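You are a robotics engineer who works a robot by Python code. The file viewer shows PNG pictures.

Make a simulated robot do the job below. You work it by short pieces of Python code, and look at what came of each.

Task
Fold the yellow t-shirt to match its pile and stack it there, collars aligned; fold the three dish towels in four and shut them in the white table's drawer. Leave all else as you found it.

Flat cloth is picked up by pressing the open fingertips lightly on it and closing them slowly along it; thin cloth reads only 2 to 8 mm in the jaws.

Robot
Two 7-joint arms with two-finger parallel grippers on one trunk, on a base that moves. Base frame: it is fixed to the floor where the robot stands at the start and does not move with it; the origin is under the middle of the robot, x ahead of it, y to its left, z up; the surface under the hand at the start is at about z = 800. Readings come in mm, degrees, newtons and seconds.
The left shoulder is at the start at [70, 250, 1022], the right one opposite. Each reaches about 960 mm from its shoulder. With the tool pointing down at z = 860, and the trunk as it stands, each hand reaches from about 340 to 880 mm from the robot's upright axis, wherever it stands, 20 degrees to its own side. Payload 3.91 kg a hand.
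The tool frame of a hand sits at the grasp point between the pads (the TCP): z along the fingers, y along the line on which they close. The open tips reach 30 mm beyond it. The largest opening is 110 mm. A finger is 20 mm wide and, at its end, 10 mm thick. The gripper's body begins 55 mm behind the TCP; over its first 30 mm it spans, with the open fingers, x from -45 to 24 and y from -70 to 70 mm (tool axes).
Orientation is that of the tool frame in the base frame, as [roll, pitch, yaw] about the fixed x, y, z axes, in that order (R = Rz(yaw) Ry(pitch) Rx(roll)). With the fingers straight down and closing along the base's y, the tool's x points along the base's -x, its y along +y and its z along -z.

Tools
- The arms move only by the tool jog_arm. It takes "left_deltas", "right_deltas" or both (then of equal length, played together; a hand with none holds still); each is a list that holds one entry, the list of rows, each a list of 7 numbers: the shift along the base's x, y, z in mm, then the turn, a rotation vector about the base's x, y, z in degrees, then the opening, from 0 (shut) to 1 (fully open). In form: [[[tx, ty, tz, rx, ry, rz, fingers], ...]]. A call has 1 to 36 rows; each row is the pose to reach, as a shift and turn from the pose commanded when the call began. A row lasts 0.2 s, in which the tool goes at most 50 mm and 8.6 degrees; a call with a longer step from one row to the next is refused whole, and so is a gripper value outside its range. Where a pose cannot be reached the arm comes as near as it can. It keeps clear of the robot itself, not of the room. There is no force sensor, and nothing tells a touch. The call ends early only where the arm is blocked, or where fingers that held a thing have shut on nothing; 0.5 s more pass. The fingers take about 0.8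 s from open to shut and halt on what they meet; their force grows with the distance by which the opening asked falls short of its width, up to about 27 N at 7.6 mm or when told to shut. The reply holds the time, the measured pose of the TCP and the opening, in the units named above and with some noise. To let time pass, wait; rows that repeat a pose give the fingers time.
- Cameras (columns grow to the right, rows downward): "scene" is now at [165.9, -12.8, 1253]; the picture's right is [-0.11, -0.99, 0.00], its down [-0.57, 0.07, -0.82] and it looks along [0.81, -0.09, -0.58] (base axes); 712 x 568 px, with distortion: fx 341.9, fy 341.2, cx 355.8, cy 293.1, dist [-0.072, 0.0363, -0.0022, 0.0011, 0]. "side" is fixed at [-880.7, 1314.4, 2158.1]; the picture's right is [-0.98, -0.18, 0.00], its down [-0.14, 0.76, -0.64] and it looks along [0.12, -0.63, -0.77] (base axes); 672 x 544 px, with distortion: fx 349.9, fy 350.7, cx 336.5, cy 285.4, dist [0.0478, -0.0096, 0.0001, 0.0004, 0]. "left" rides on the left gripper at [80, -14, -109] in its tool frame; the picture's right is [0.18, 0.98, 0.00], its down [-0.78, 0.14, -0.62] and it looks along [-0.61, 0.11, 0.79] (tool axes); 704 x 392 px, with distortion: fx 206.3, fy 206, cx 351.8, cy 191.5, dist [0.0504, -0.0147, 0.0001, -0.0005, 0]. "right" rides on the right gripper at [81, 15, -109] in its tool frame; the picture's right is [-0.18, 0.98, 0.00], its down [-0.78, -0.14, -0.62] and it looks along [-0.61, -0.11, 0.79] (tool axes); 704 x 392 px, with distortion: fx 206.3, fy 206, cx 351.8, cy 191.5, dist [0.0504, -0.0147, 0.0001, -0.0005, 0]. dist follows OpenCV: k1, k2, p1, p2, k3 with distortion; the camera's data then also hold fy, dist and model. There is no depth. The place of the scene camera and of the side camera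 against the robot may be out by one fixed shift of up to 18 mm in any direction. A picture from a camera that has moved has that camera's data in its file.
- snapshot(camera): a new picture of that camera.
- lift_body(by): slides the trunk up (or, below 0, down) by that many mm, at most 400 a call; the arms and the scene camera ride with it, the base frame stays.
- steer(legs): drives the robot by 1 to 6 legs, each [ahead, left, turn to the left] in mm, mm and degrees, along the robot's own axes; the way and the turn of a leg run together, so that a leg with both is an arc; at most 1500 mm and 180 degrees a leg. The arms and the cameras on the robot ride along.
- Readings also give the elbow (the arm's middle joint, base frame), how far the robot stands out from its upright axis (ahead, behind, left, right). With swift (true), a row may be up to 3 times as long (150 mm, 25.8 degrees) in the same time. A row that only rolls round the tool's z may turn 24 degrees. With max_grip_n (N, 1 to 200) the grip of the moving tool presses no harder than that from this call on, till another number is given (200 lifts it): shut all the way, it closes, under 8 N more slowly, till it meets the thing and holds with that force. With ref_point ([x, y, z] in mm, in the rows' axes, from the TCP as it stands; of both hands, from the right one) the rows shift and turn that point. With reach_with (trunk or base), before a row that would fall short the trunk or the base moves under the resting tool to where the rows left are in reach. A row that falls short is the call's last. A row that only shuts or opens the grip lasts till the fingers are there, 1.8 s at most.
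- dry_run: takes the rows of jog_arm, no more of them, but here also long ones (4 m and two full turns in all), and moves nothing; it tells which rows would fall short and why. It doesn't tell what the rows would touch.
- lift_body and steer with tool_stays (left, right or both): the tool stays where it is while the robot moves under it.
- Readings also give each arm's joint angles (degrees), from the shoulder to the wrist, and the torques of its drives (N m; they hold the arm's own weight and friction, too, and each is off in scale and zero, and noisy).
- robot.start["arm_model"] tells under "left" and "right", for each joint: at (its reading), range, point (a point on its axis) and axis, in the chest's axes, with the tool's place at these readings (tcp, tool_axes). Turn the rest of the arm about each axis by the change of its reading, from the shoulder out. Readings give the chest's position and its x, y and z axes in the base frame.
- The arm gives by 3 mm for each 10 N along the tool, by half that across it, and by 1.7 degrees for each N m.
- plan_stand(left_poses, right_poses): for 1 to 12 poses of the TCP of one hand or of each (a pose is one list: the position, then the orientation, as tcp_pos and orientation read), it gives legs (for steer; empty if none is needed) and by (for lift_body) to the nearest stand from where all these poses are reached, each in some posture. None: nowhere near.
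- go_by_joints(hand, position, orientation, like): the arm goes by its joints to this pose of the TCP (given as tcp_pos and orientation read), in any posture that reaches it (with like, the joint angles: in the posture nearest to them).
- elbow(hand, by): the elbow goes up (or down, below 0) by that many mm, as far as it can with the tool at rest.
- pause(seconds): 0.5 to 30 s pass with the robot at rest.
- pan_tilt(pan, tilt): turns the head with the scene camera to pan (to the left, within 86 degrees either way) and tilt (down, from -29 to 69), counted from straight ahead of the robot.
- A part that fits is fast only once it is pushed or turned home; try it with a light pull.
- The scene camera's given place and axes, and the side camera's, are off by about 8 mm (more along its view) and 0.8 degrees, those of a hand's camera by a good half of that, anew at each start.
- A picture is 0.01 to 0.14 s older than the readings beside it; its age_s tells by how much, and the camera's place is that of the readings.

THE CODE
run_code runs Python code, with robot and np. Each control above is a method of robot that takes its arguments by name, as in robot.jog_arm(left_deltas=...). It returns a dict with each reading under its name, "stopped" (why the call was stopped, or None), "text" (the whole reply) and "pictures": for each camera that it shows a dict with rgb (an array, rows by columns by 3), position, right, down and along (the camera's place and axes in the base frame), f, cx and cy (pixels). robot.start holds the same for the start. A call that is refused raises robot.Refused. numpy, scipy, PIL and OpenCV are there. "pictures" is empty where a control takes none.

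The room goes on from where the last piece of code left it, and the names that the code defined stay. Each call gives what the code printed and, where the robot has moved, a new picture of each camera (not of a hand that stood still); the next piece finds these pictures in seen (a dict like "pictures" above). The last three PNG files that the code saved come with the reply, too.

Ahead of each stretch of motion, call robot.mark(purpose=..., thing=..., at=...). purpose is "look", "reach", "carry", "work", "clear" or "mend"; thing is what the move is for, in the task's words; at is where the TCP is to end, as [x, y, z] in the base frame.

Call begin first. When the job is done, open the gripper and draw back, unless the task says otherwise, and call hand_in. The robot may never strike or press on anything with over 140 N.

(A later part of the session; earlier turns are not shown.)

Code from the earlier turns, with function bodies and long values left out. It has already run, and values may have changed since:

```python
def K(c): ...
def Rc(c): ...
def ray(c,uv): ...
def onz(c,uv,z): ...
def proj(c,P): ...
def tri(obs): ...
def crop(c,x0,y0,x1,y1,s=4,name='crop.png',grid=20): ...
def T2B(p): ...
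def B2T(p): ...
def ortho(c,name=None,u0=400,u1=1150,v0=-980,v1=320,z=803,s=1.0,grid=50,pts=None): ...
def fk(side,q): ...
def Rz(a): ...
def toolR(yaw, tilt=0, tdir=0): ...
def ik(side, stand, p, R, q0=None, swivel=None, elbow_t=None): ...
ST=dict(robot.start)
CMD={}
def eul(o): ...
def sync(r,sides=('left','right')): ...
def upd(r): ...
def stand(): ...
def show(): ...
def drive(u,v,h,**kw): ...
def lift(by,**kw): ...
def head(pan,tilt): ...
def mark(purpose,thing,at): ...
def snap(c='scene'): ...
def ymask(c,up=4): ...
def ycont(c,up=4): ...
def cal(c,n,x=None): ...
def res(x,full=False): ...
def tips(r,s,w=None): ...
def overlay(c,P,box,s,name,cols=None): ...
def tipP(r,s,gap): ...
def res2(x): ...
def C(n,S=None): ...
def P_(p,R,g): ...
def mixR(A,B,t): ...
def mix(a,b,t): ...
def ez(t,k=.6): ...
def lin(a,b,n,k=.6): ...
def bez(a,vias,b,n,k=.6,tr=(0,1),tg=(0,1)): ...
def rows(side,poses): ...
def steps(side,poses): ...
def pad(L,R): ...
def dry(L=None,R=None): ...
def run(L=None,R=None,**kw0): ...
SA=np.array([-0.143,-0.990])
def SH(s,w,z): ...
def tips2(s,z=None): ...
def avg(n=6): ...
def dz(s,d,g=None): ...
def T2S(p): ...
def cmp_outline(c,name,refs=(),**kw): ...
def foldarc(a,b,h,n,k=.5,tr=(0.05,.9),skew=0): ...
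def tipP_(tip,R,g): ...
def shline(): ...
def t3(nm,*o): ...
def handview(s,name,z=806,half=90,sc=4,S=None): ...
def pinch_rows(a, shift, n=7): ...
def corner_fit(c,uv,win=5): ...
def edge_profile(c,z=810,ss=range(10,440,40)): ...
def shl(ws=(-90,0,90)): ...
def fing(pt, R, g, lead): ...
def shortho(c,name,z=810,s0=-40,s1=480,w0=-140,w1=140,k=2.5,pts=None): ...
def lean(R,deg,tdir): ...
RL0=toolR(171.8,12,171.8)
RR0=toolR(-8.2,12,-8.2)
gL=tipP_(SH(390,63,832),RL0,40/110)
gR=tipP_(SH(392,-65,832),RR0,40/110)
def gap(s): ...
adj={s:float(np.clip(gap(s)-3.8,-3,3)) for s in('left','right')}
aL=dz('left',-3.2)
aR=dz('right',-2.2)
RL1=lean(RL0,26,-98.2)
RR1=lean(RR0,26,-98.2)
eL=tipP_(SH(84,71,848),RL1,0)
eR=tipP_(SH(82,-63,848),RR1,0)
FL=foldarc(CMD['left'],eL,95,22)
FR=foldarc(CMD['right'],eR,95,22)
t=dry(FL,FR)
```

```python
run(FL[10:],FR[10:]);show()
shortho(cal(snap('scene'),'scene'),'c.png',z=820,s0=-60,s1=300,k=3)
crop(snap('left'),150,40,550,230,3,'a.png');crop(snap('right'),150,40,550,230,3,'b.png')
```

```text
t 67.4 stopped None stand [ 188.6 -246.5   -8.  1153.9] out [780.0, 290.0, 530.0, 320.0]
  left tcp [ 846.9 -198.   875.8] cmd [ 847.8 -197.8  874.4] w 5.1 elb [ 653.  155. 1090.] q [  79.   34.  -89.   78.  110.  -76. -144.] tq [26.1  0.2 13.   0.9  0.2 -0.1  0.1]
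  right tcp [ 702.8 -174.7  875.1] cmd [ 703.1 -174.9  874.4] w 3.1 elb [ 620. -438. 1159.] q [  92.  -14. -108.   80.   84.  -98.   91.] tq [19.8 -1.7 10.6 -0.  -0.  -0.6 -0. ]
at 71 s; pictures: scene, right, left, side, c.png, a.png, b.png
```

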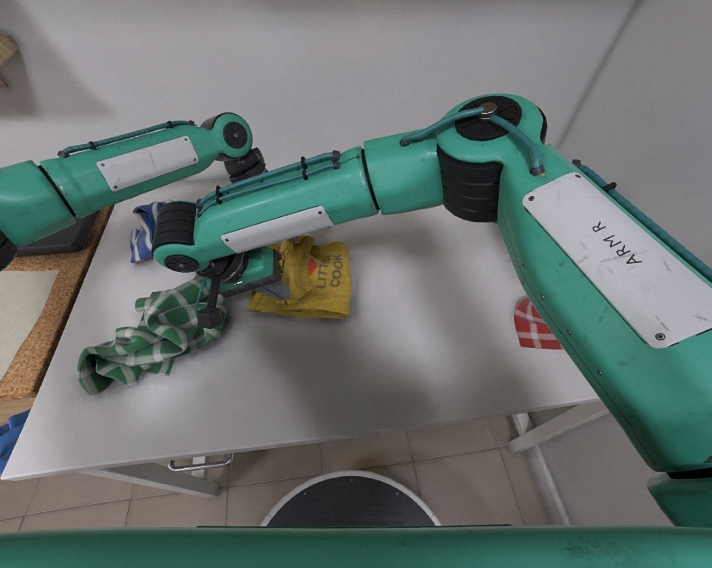

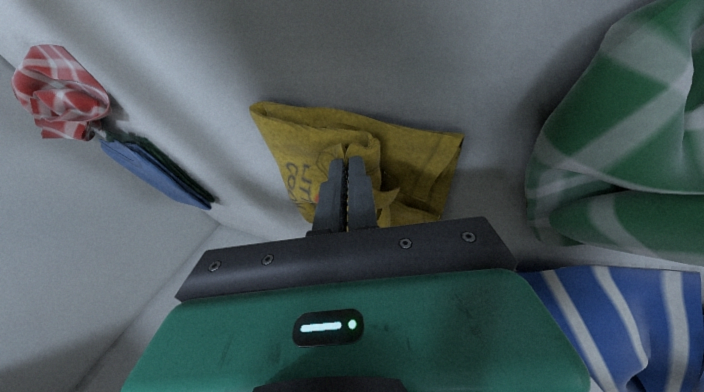

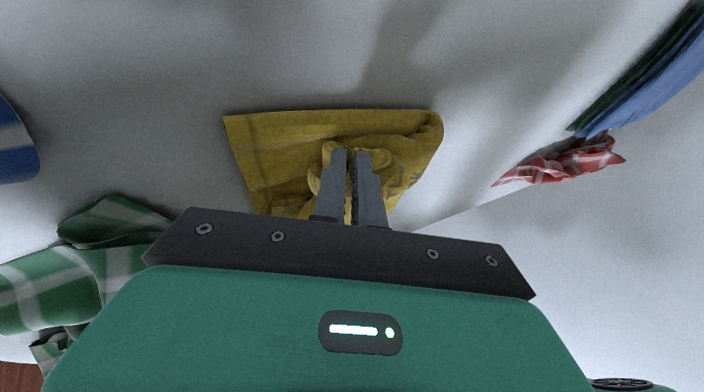

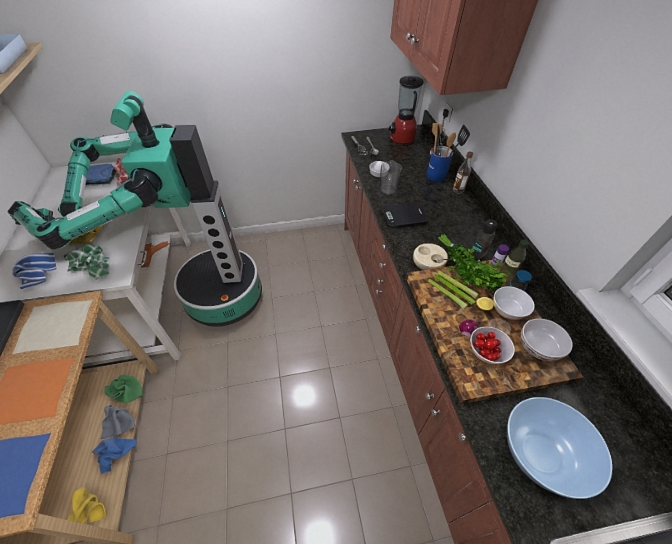

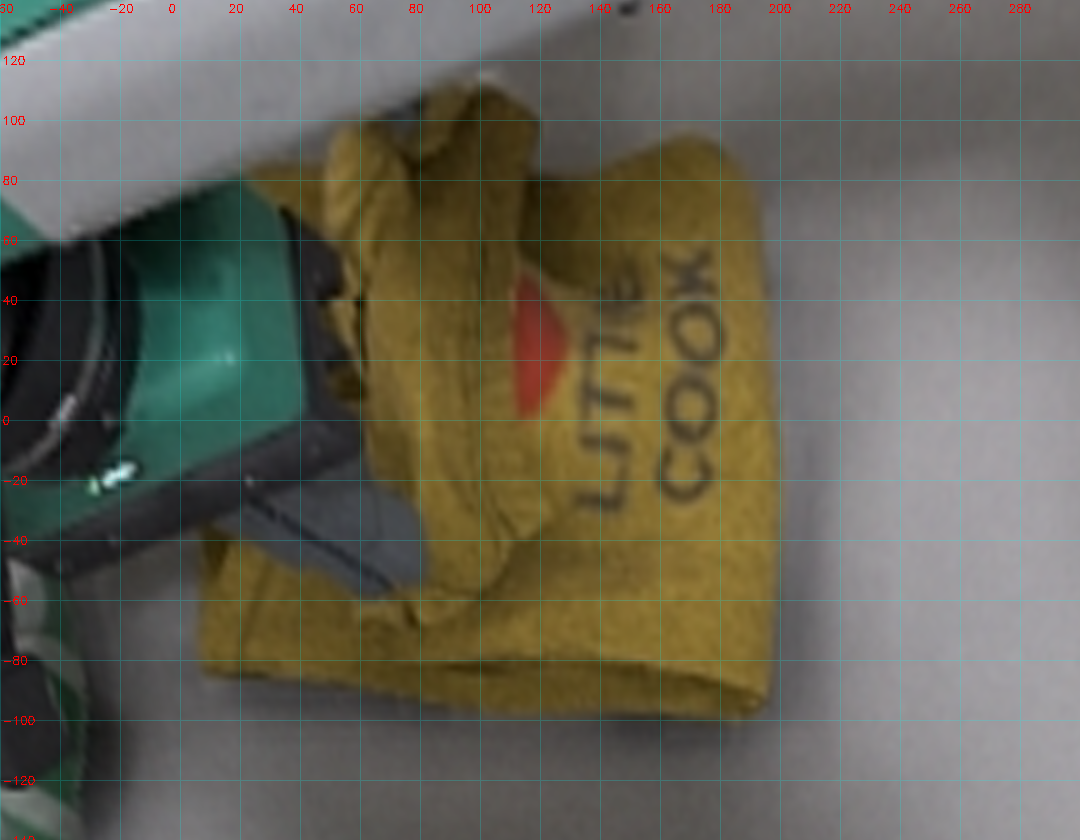

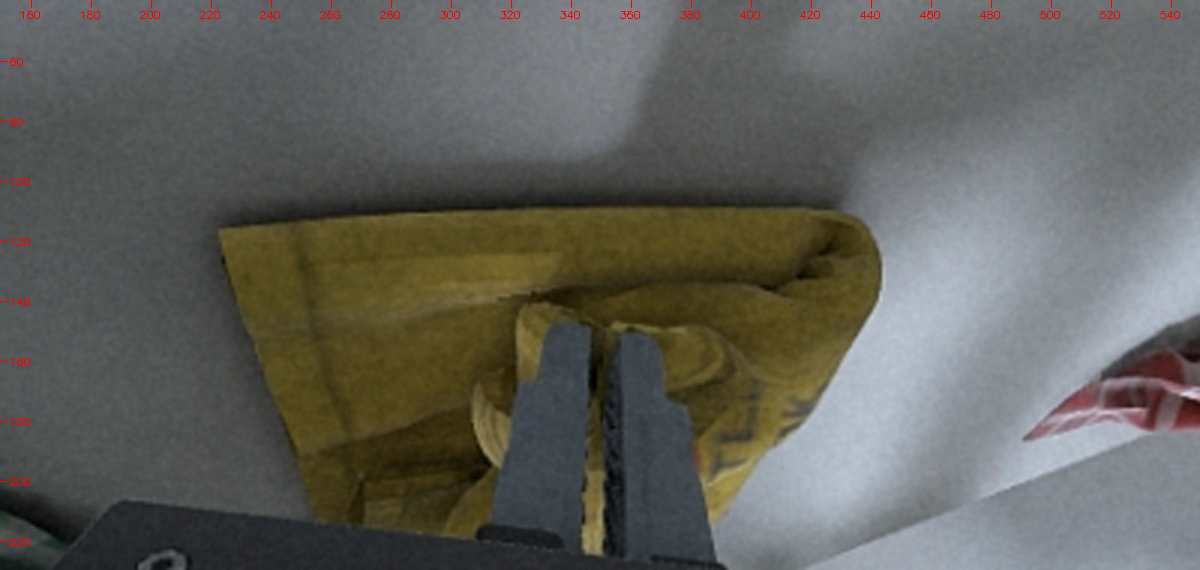

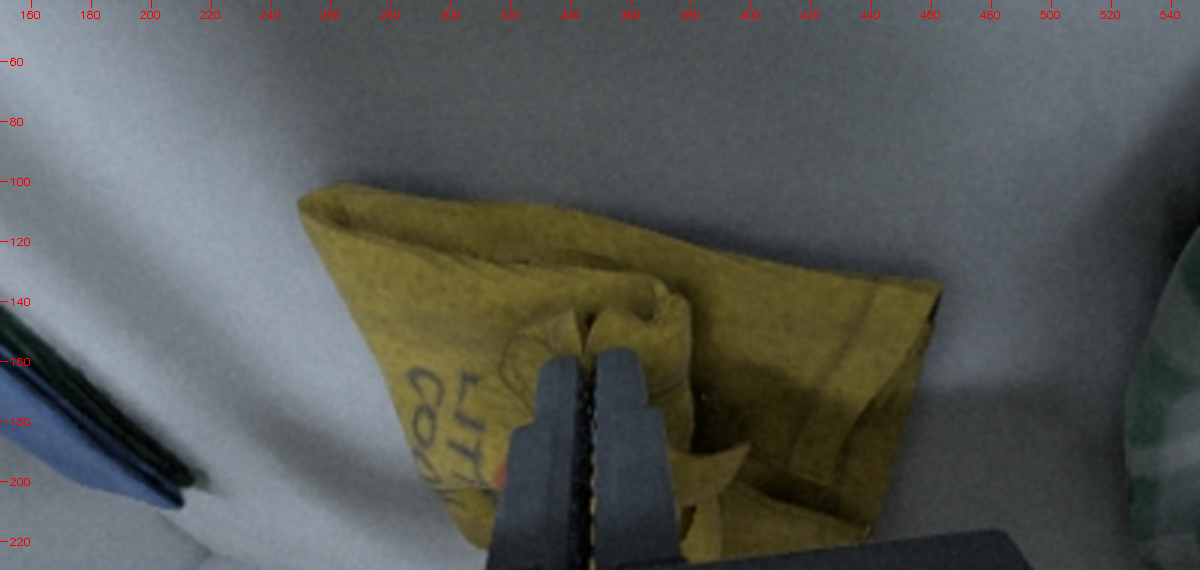

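```python
RL2=lean(RL0,50,-98.2);RR2=lean(RR0,48,-98.2)
eL=tipP_(SH(52,73,866),RL2,0);eR=tipP_(SH(52,-65,866),RR2,0)
L=lin(CMD['left'],eL,7);R=lin(CMD['right'],eR,7)
t=dry(L,R)
if 'every row' in t:
    run(L,R);show()
    shortho(cal(snap('scene'),'scene'),'c.png',z=820,s0=-60,s1=300,k=3)
    crop(snap('left'),150,40,550,230,3,'a.png');crop(snap('right'),150,40,550,230,3,'b.png')
```

```text
left rows 7 maxstep [7.9 4.4]
right rows 7 maxstep [7.5 4.1]
right hand would fall short: row 5, 6, 7 (row 5: joint 2, 6 at its end (1 is at the shoulder); short by 4.0 mm and 2.0 degrees; no clear posture reaches the last pose from here; it does with the base 71.0 mm ahead and 71.0 to the left; it does with the tool turned by [14.0, 6.0, 2.0] degrees about the base axes; with reach_with the robot looks for a place from which the rows are in reach)
at 73 s; pictures: scene, side
```

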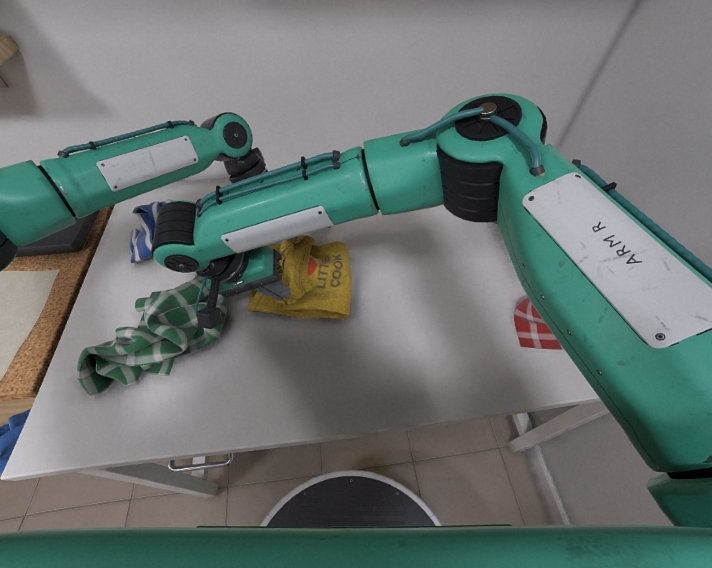

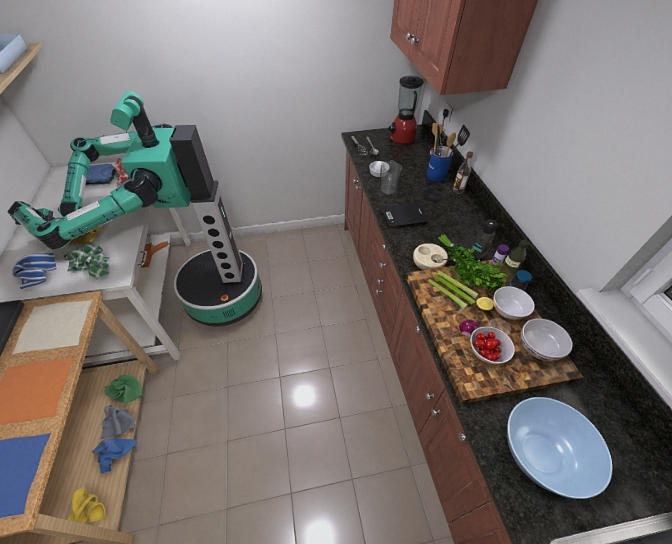

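```python
RR2=lean(toolR(-8.2,16,-8.2),38,-98.2)
eL=tipP_(SH(56,73,866),RL2,0);eR=tipP_(SH(56,-66,866),RR2,0)
L=lin(CMD['left'],eL,6);R=lin(CMD['right'],eR,6)
t=dry(L,R)
if 'every row' in t:
    run(L,R);show()
    shortho(cal(snap('scene'),'scene'),'c.png',z=820,s0=-60,s1=300,k=3)
    crop(snap('left'),150,40,550,230,3,'a.png');crop(snap('right'),150,40,550,230,3,'b.png')
```

```text
left rows 6 maxstep [8.3 5.1]
right rows 6 maxstep [7.3 2.7]
every row is in reach
t 74.9 stopped None stand [ 188.6 -246.6   -8.  1154.3] out [780.0, 290.0, 580.0, 330.0]
  left tcp [ 854.8 -161.4  885.2] cmd [ 855.2 -160.9  884.9] w 3.5 elb [ 619.  199. 1048.] q [  69.   41.  -78.   75.  126.  -73. -163.] tq [25.2  3.4 12.7  2.1  0.5  0.1  0.1]
  right tcp [ 702.2 -144.   889.6] cmd [ 702.5 -143.6  888.7] w 3.1 elb [ 604. -376. 1144.] q [  89.  -23. -108.   69.   80. -110.   86.] tq [18.8 -3.6  9.8 -0.1 -0.1 -0.8 -0.2]
at 75 s; pictures: scene, right, left, side, c.png, a.png, b.png
```

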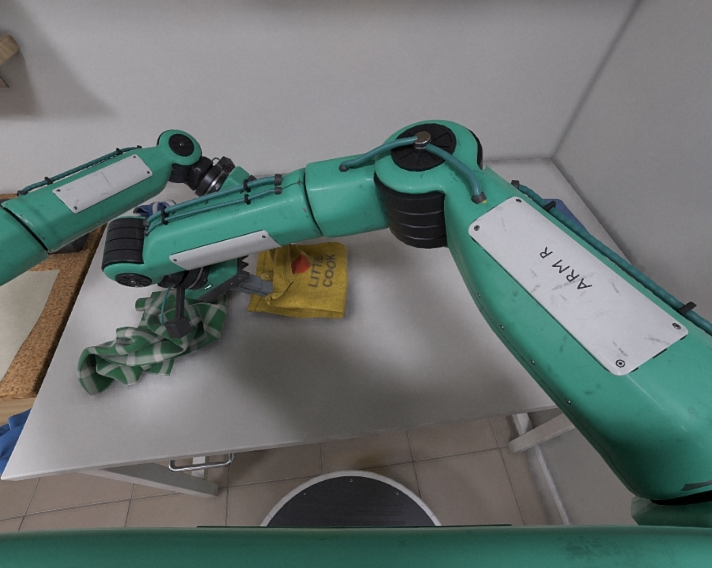

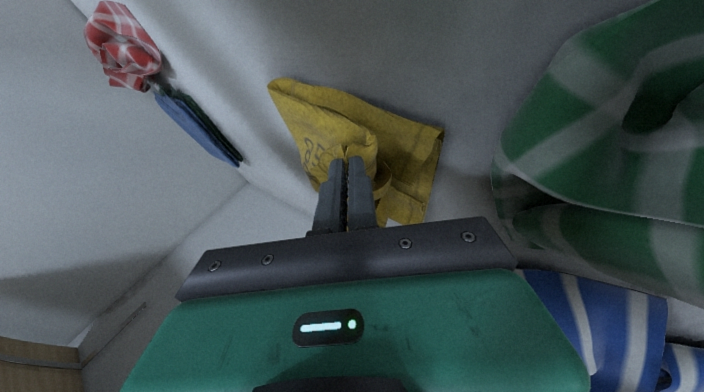

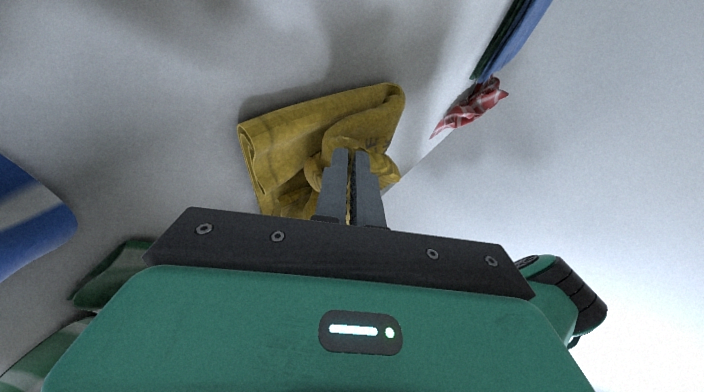

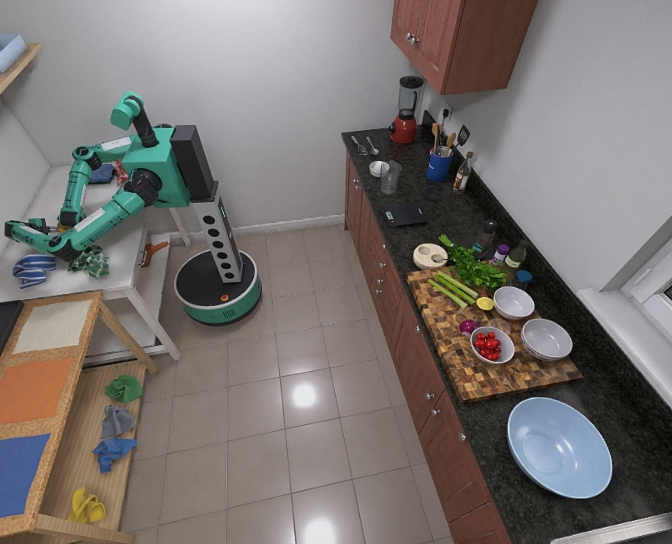

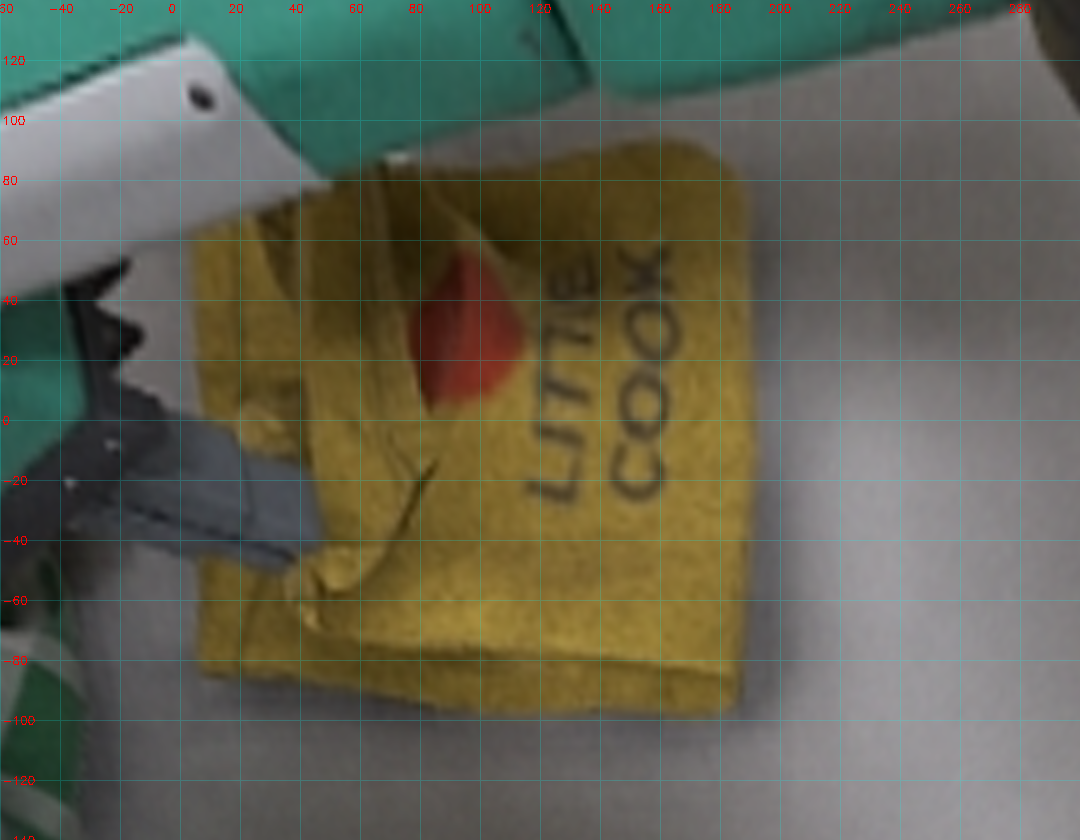

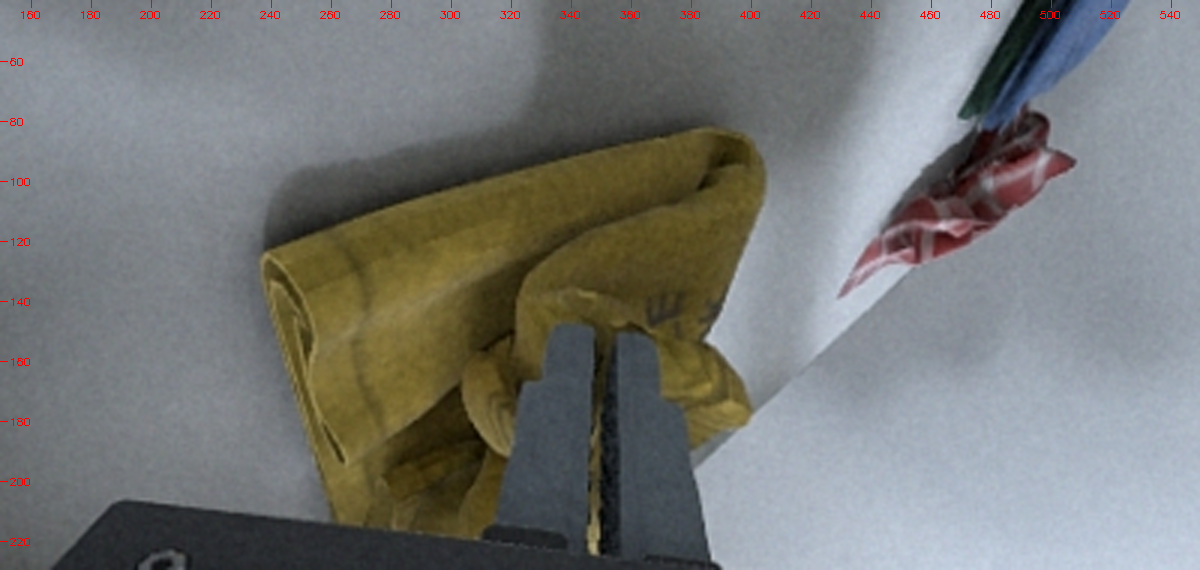

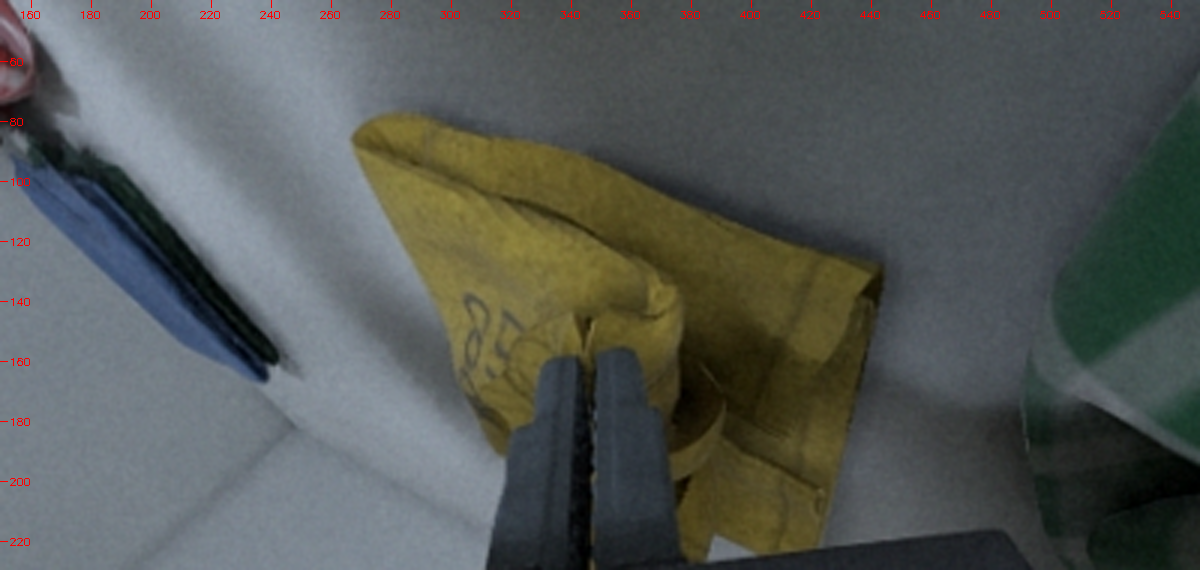

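```python
oL=tipP_(SH(54,73,864),RL2,32/110);oR=tipP_(SH(54,-66,864),RR2,32/110)
RLs=lean(RL0,12,81.8);RRs=lean(RR0,12,81.8)
bL=tipP_(SH(135,62,885),RLs,14/110);bR=tipP_(SH(135,-52,885),RRs,14/110)
L=lin(CMD['left'],oL,4,0)+bez(oL,[SH(25,80,935),SH(110,70,950)],bL,10,tg=(.5,1));R=lin(CMD['right'],oR,4,0)+bez(oR,[SH(25,-72,935),SH(110,-62,950)],bR,10,tg=(.5,1))
t=dry(L,R)
if 'every row' in t:
    run(L,R);show()
    shortho(cal(snap('scene'),'scene'),'c.png',z=820,s0=-60,s1=300,k=3)
    crop(snap('left'),150,40,550,230,3,'a.png');crop(snap('right'),150,40,550,230,3,'b.png')
```

```text
left rows 14 maxstep [19.7  7.1]
right rows 14 maxstep [19.3  5.7]
every row is in reach
t 84.6 stopped None stand [ 188.6 -246.5   -8.  1154.9] out [770.0, 290.0, 410.0, 400.0]
  left tcp [ 828.3 -265.9  914.8] cmd [ 828.9 -265.8  913.7] w 14.4 elb [ 691.   16. 1162.] q [  92.   14. -101.   73.   99.  -96. -121.] tq [27.5 -0.2 12.  -0.8 -0.1 -0.3  0. ]
  right tcp [ 702.8 -247.6  914.5] cmd [ 703.7 -247.7  913.7] w 14.4 elb [ 594. -646. 1100.] q [ 82.  16. -90. 108.  69. -79.  94.] tq [19.9 -3.1 11.7  2.7 -0.1 -0.1 -0.2]
at 85 s; pictures: scene, right, left, side, c.png, a.png, b.png
```

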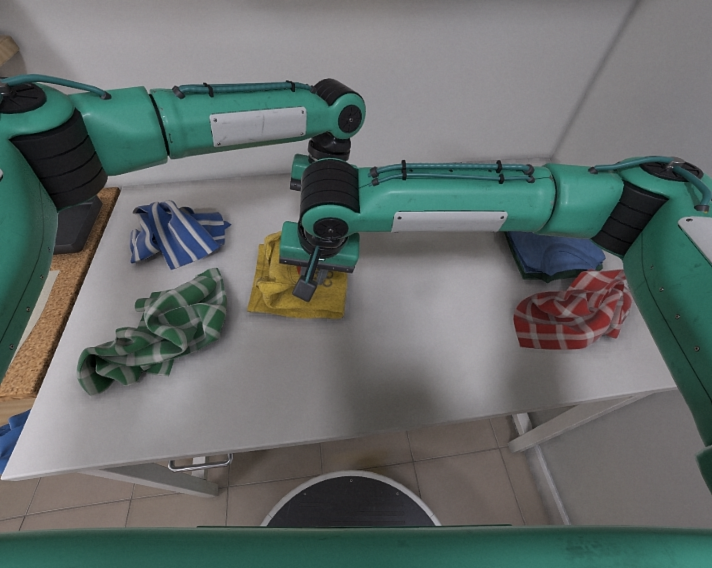

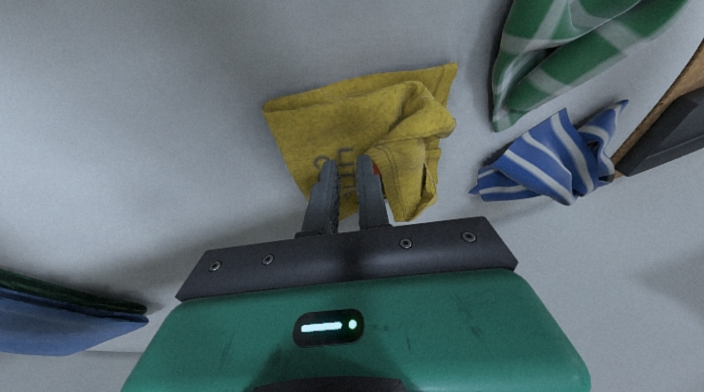

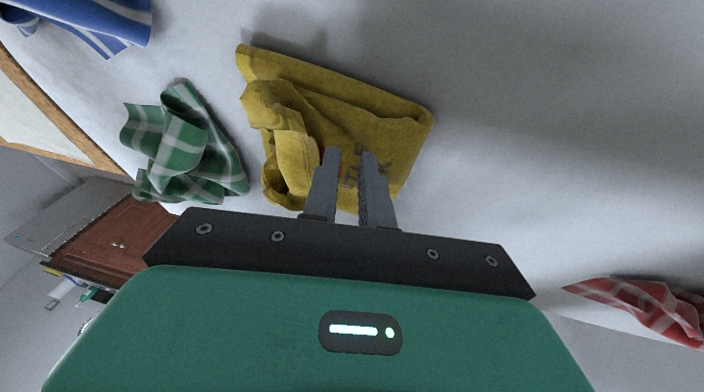

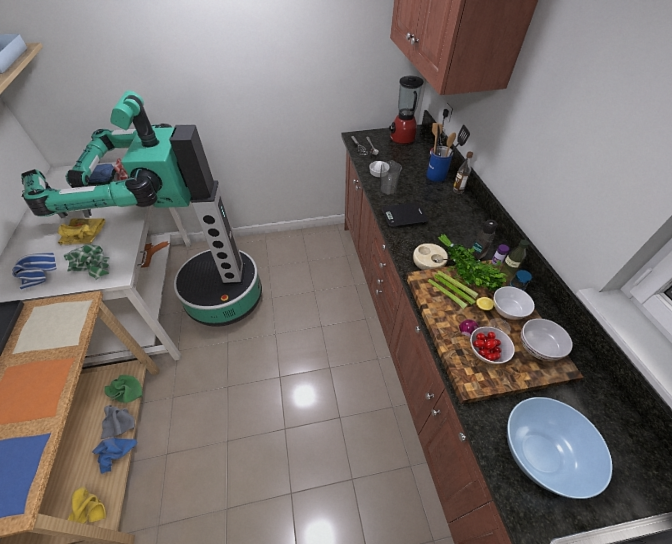

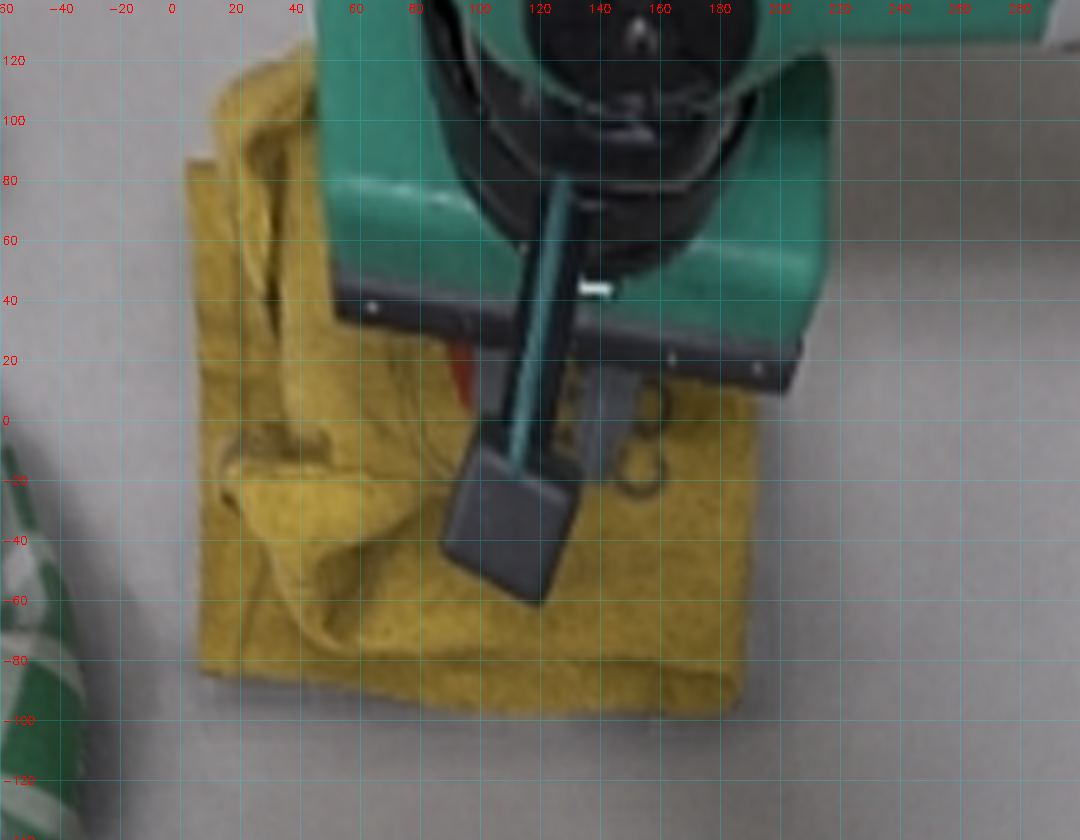

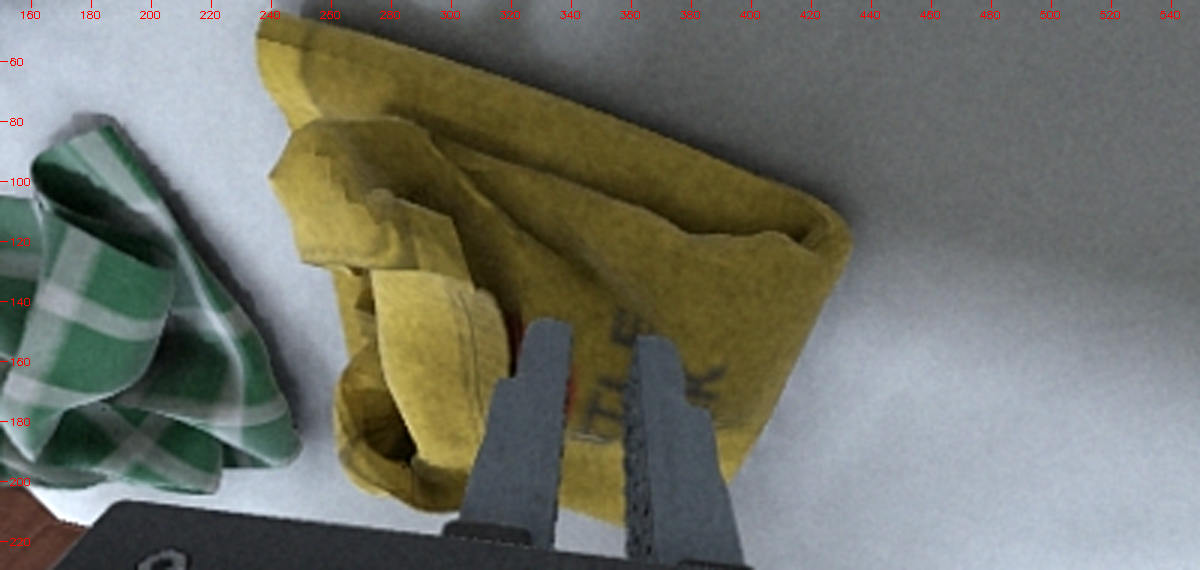

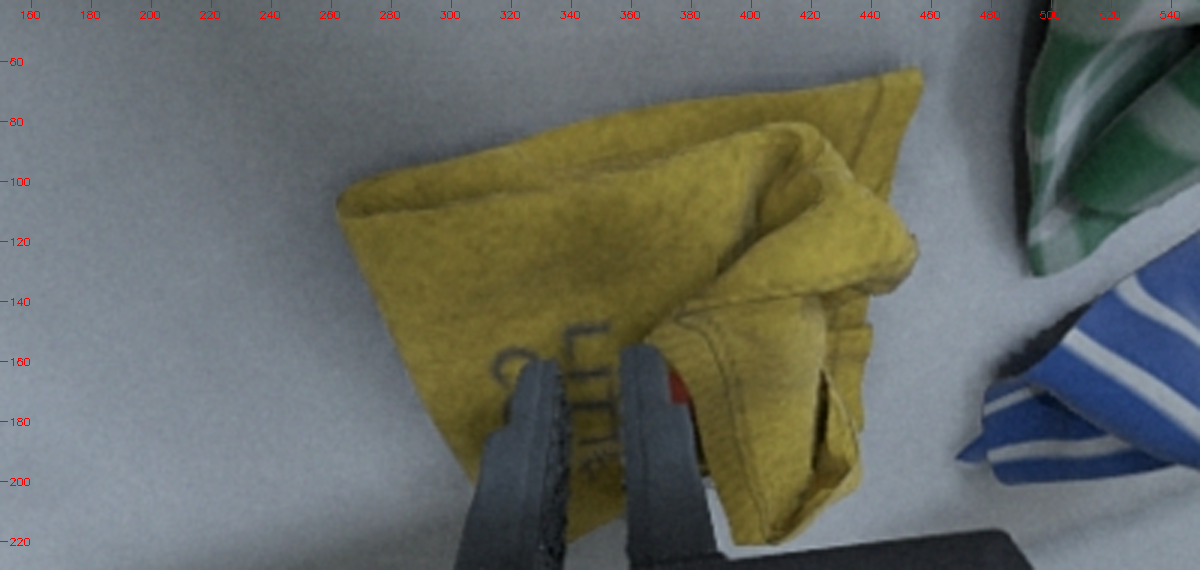

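```python
crop(seen['left'],220,60,420,230,6,'a.png',grid=10);crop(seen['right'],290,70,490,230,6,'b.png',grid=10)
```

```text
at 85 s; pictures: a.png, b.png
```

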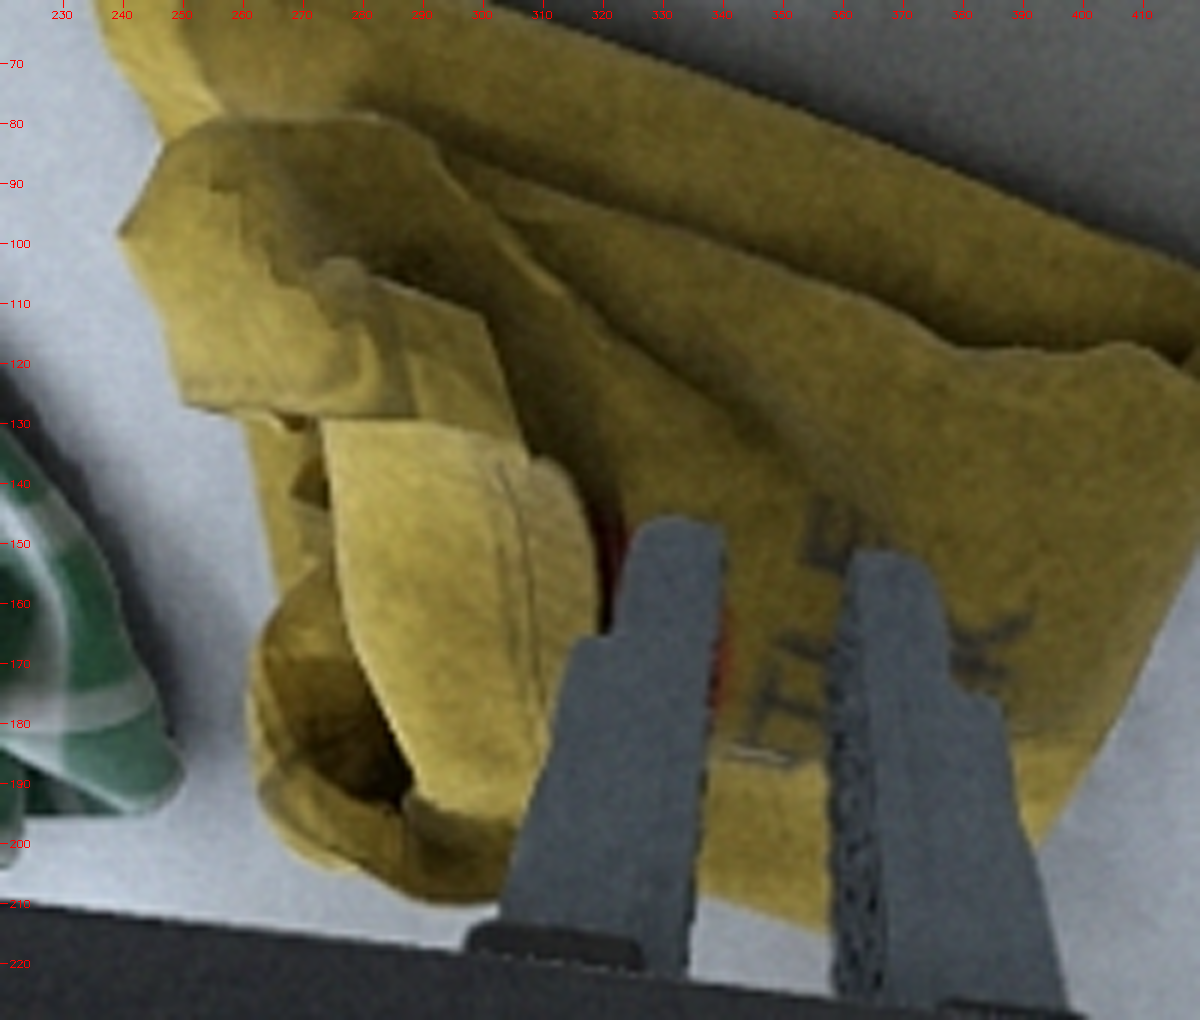

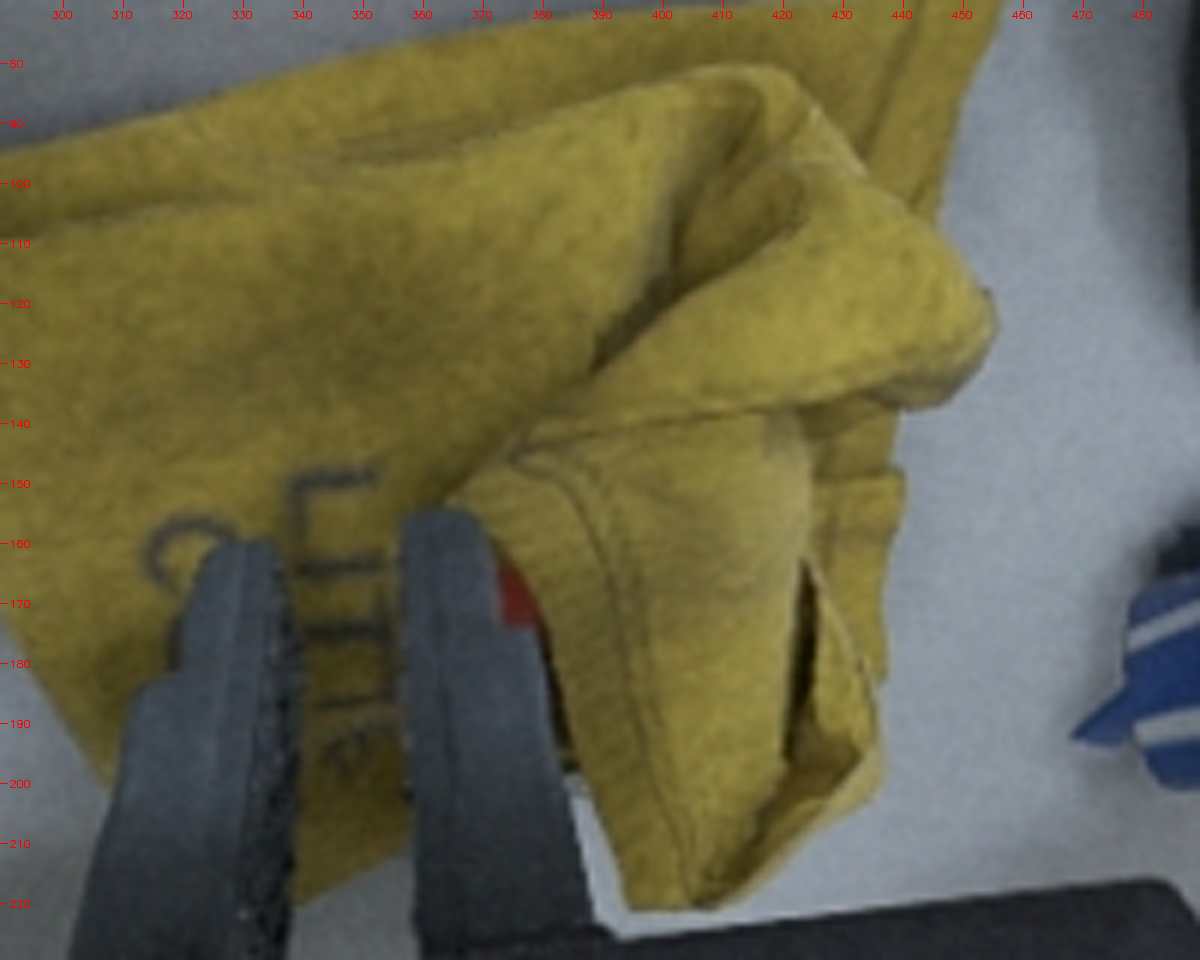

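```python
t3('L corner',('left',(353,187)),('right',(338,150)))
t3('L top',('left',(338.5,185.5)),('right',(353,148)))
t3('E top far',('left',(354.5,143)),('right',(351,197)))
t3('far collar pt',('left',(299.5,112)),('right',(394.5,221)))
t3('far collar seam',('left',(287,129)),('right',(406,221)))
t3('near pinch',('left',(262,190)),('right',(452,128)))
t3('near neck',('left',(287,192)),('right',(422,139)))
print(T2S(B2T(onz(C('right'),[(364,153)],845))),T2S(B2T(onz(C('right'),[(364,153)],860))))
print(T2S(B2T(onz(C('scene'),[(299,283)],850))))
```

```text
L corner sw [139.8 -30.9] T [ 730.9 -250.3  828.5] [1.9 2.3]
L top sw [122.7 -31.4] T [ 732.9 -233.3  833.1] [0.9 1.1]
E top far sw [134.8  42.7] T [ 804.5 -255.9  835.9] [3.  2.3]
far collar pt sw [89.5 80. ] T [ 847.9 -216.4  868.3] [1.7 1. ]
far collar seam sw [80.7 68.4] T [ 837.6 -206.   878.7] [1.7 1. ]
near pinch sw [ 34.5 -45.9] T [ 731.1 -144.   865.4] [0.9 1.3]
near neck sw [ 62.9 -41.2] T [ 731.7 -172.7  861.4] [2.8 3.7]
[[112.8 -30.4]] [[115.5 -42.9]]
[[104.3 -40.8]]
at 85 s; pictures: none, as the robot has not moved
```

```python
g=14/110
def way(side,pts,R,g,ns):
    out=[];a=CMD[side]
    for p,n in zip(pts,ns):
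        b=tipP_(p,R,g);out+=lin(a,b,n,0);a=b
    return out
ns=[4,5,4,4,3]
L=way('left',[SH(128,58,845),SH(65,60,840),SH(28,62,829),SH(-8,62,821),SH(-12,62,875)],RLs,g,ns)
R=way('right',[SH(128,-56,840),SH(65,-52,834),SH(28,-50,828),SH(-6,-48,822),SH(-8,-48,875)],RRs,g,ns)
t=dry(L,R)
if 'every row' in t:
    run(L,R);show()
    shortho(cal(snap('scene'),'scene'),'c.png',z=820,s0=-80,s1=280,k=3)
    crop(snap('left'),200,40,600,230,3,'a.png');crop(snap('right'),100,40,500,230,3,'b.png')
```

```text
left rows 20 maxstep [18.  0.]
right rows 20 maxstep [17.7  0. ]
every row is in reach
t 89.1 stopped None stand [ 188.6 -246.5   -8.  1155. ] out [770.0, 290.0, 520.0, 310.0]
  left tcp [ 848.8 -120.7  904.7] cmd [ 849.9 -120.3  903.7] w 14.4 elb [ 668.  130. 1170.] q [  93.   30. -105.   81.   96.  -94. -129.] tq [25.8 -0.7 12.1 -1.2 -0.1 -0.5  0. ]
  right tcp [ 727.1 -106.4  904.7] cmd [ 728.1 -106.7  903.7] w 11.7 elb [ 619. -505. 1092.] q [ 81.  -4. -90.  88.  68. -79.  94.] tq [20.4 -4.9 12.7  2.4 -0.1 -0.1 -0.2]
at 89 s; pictures: scene, right, left, side, c.png, a.png, b.png
```

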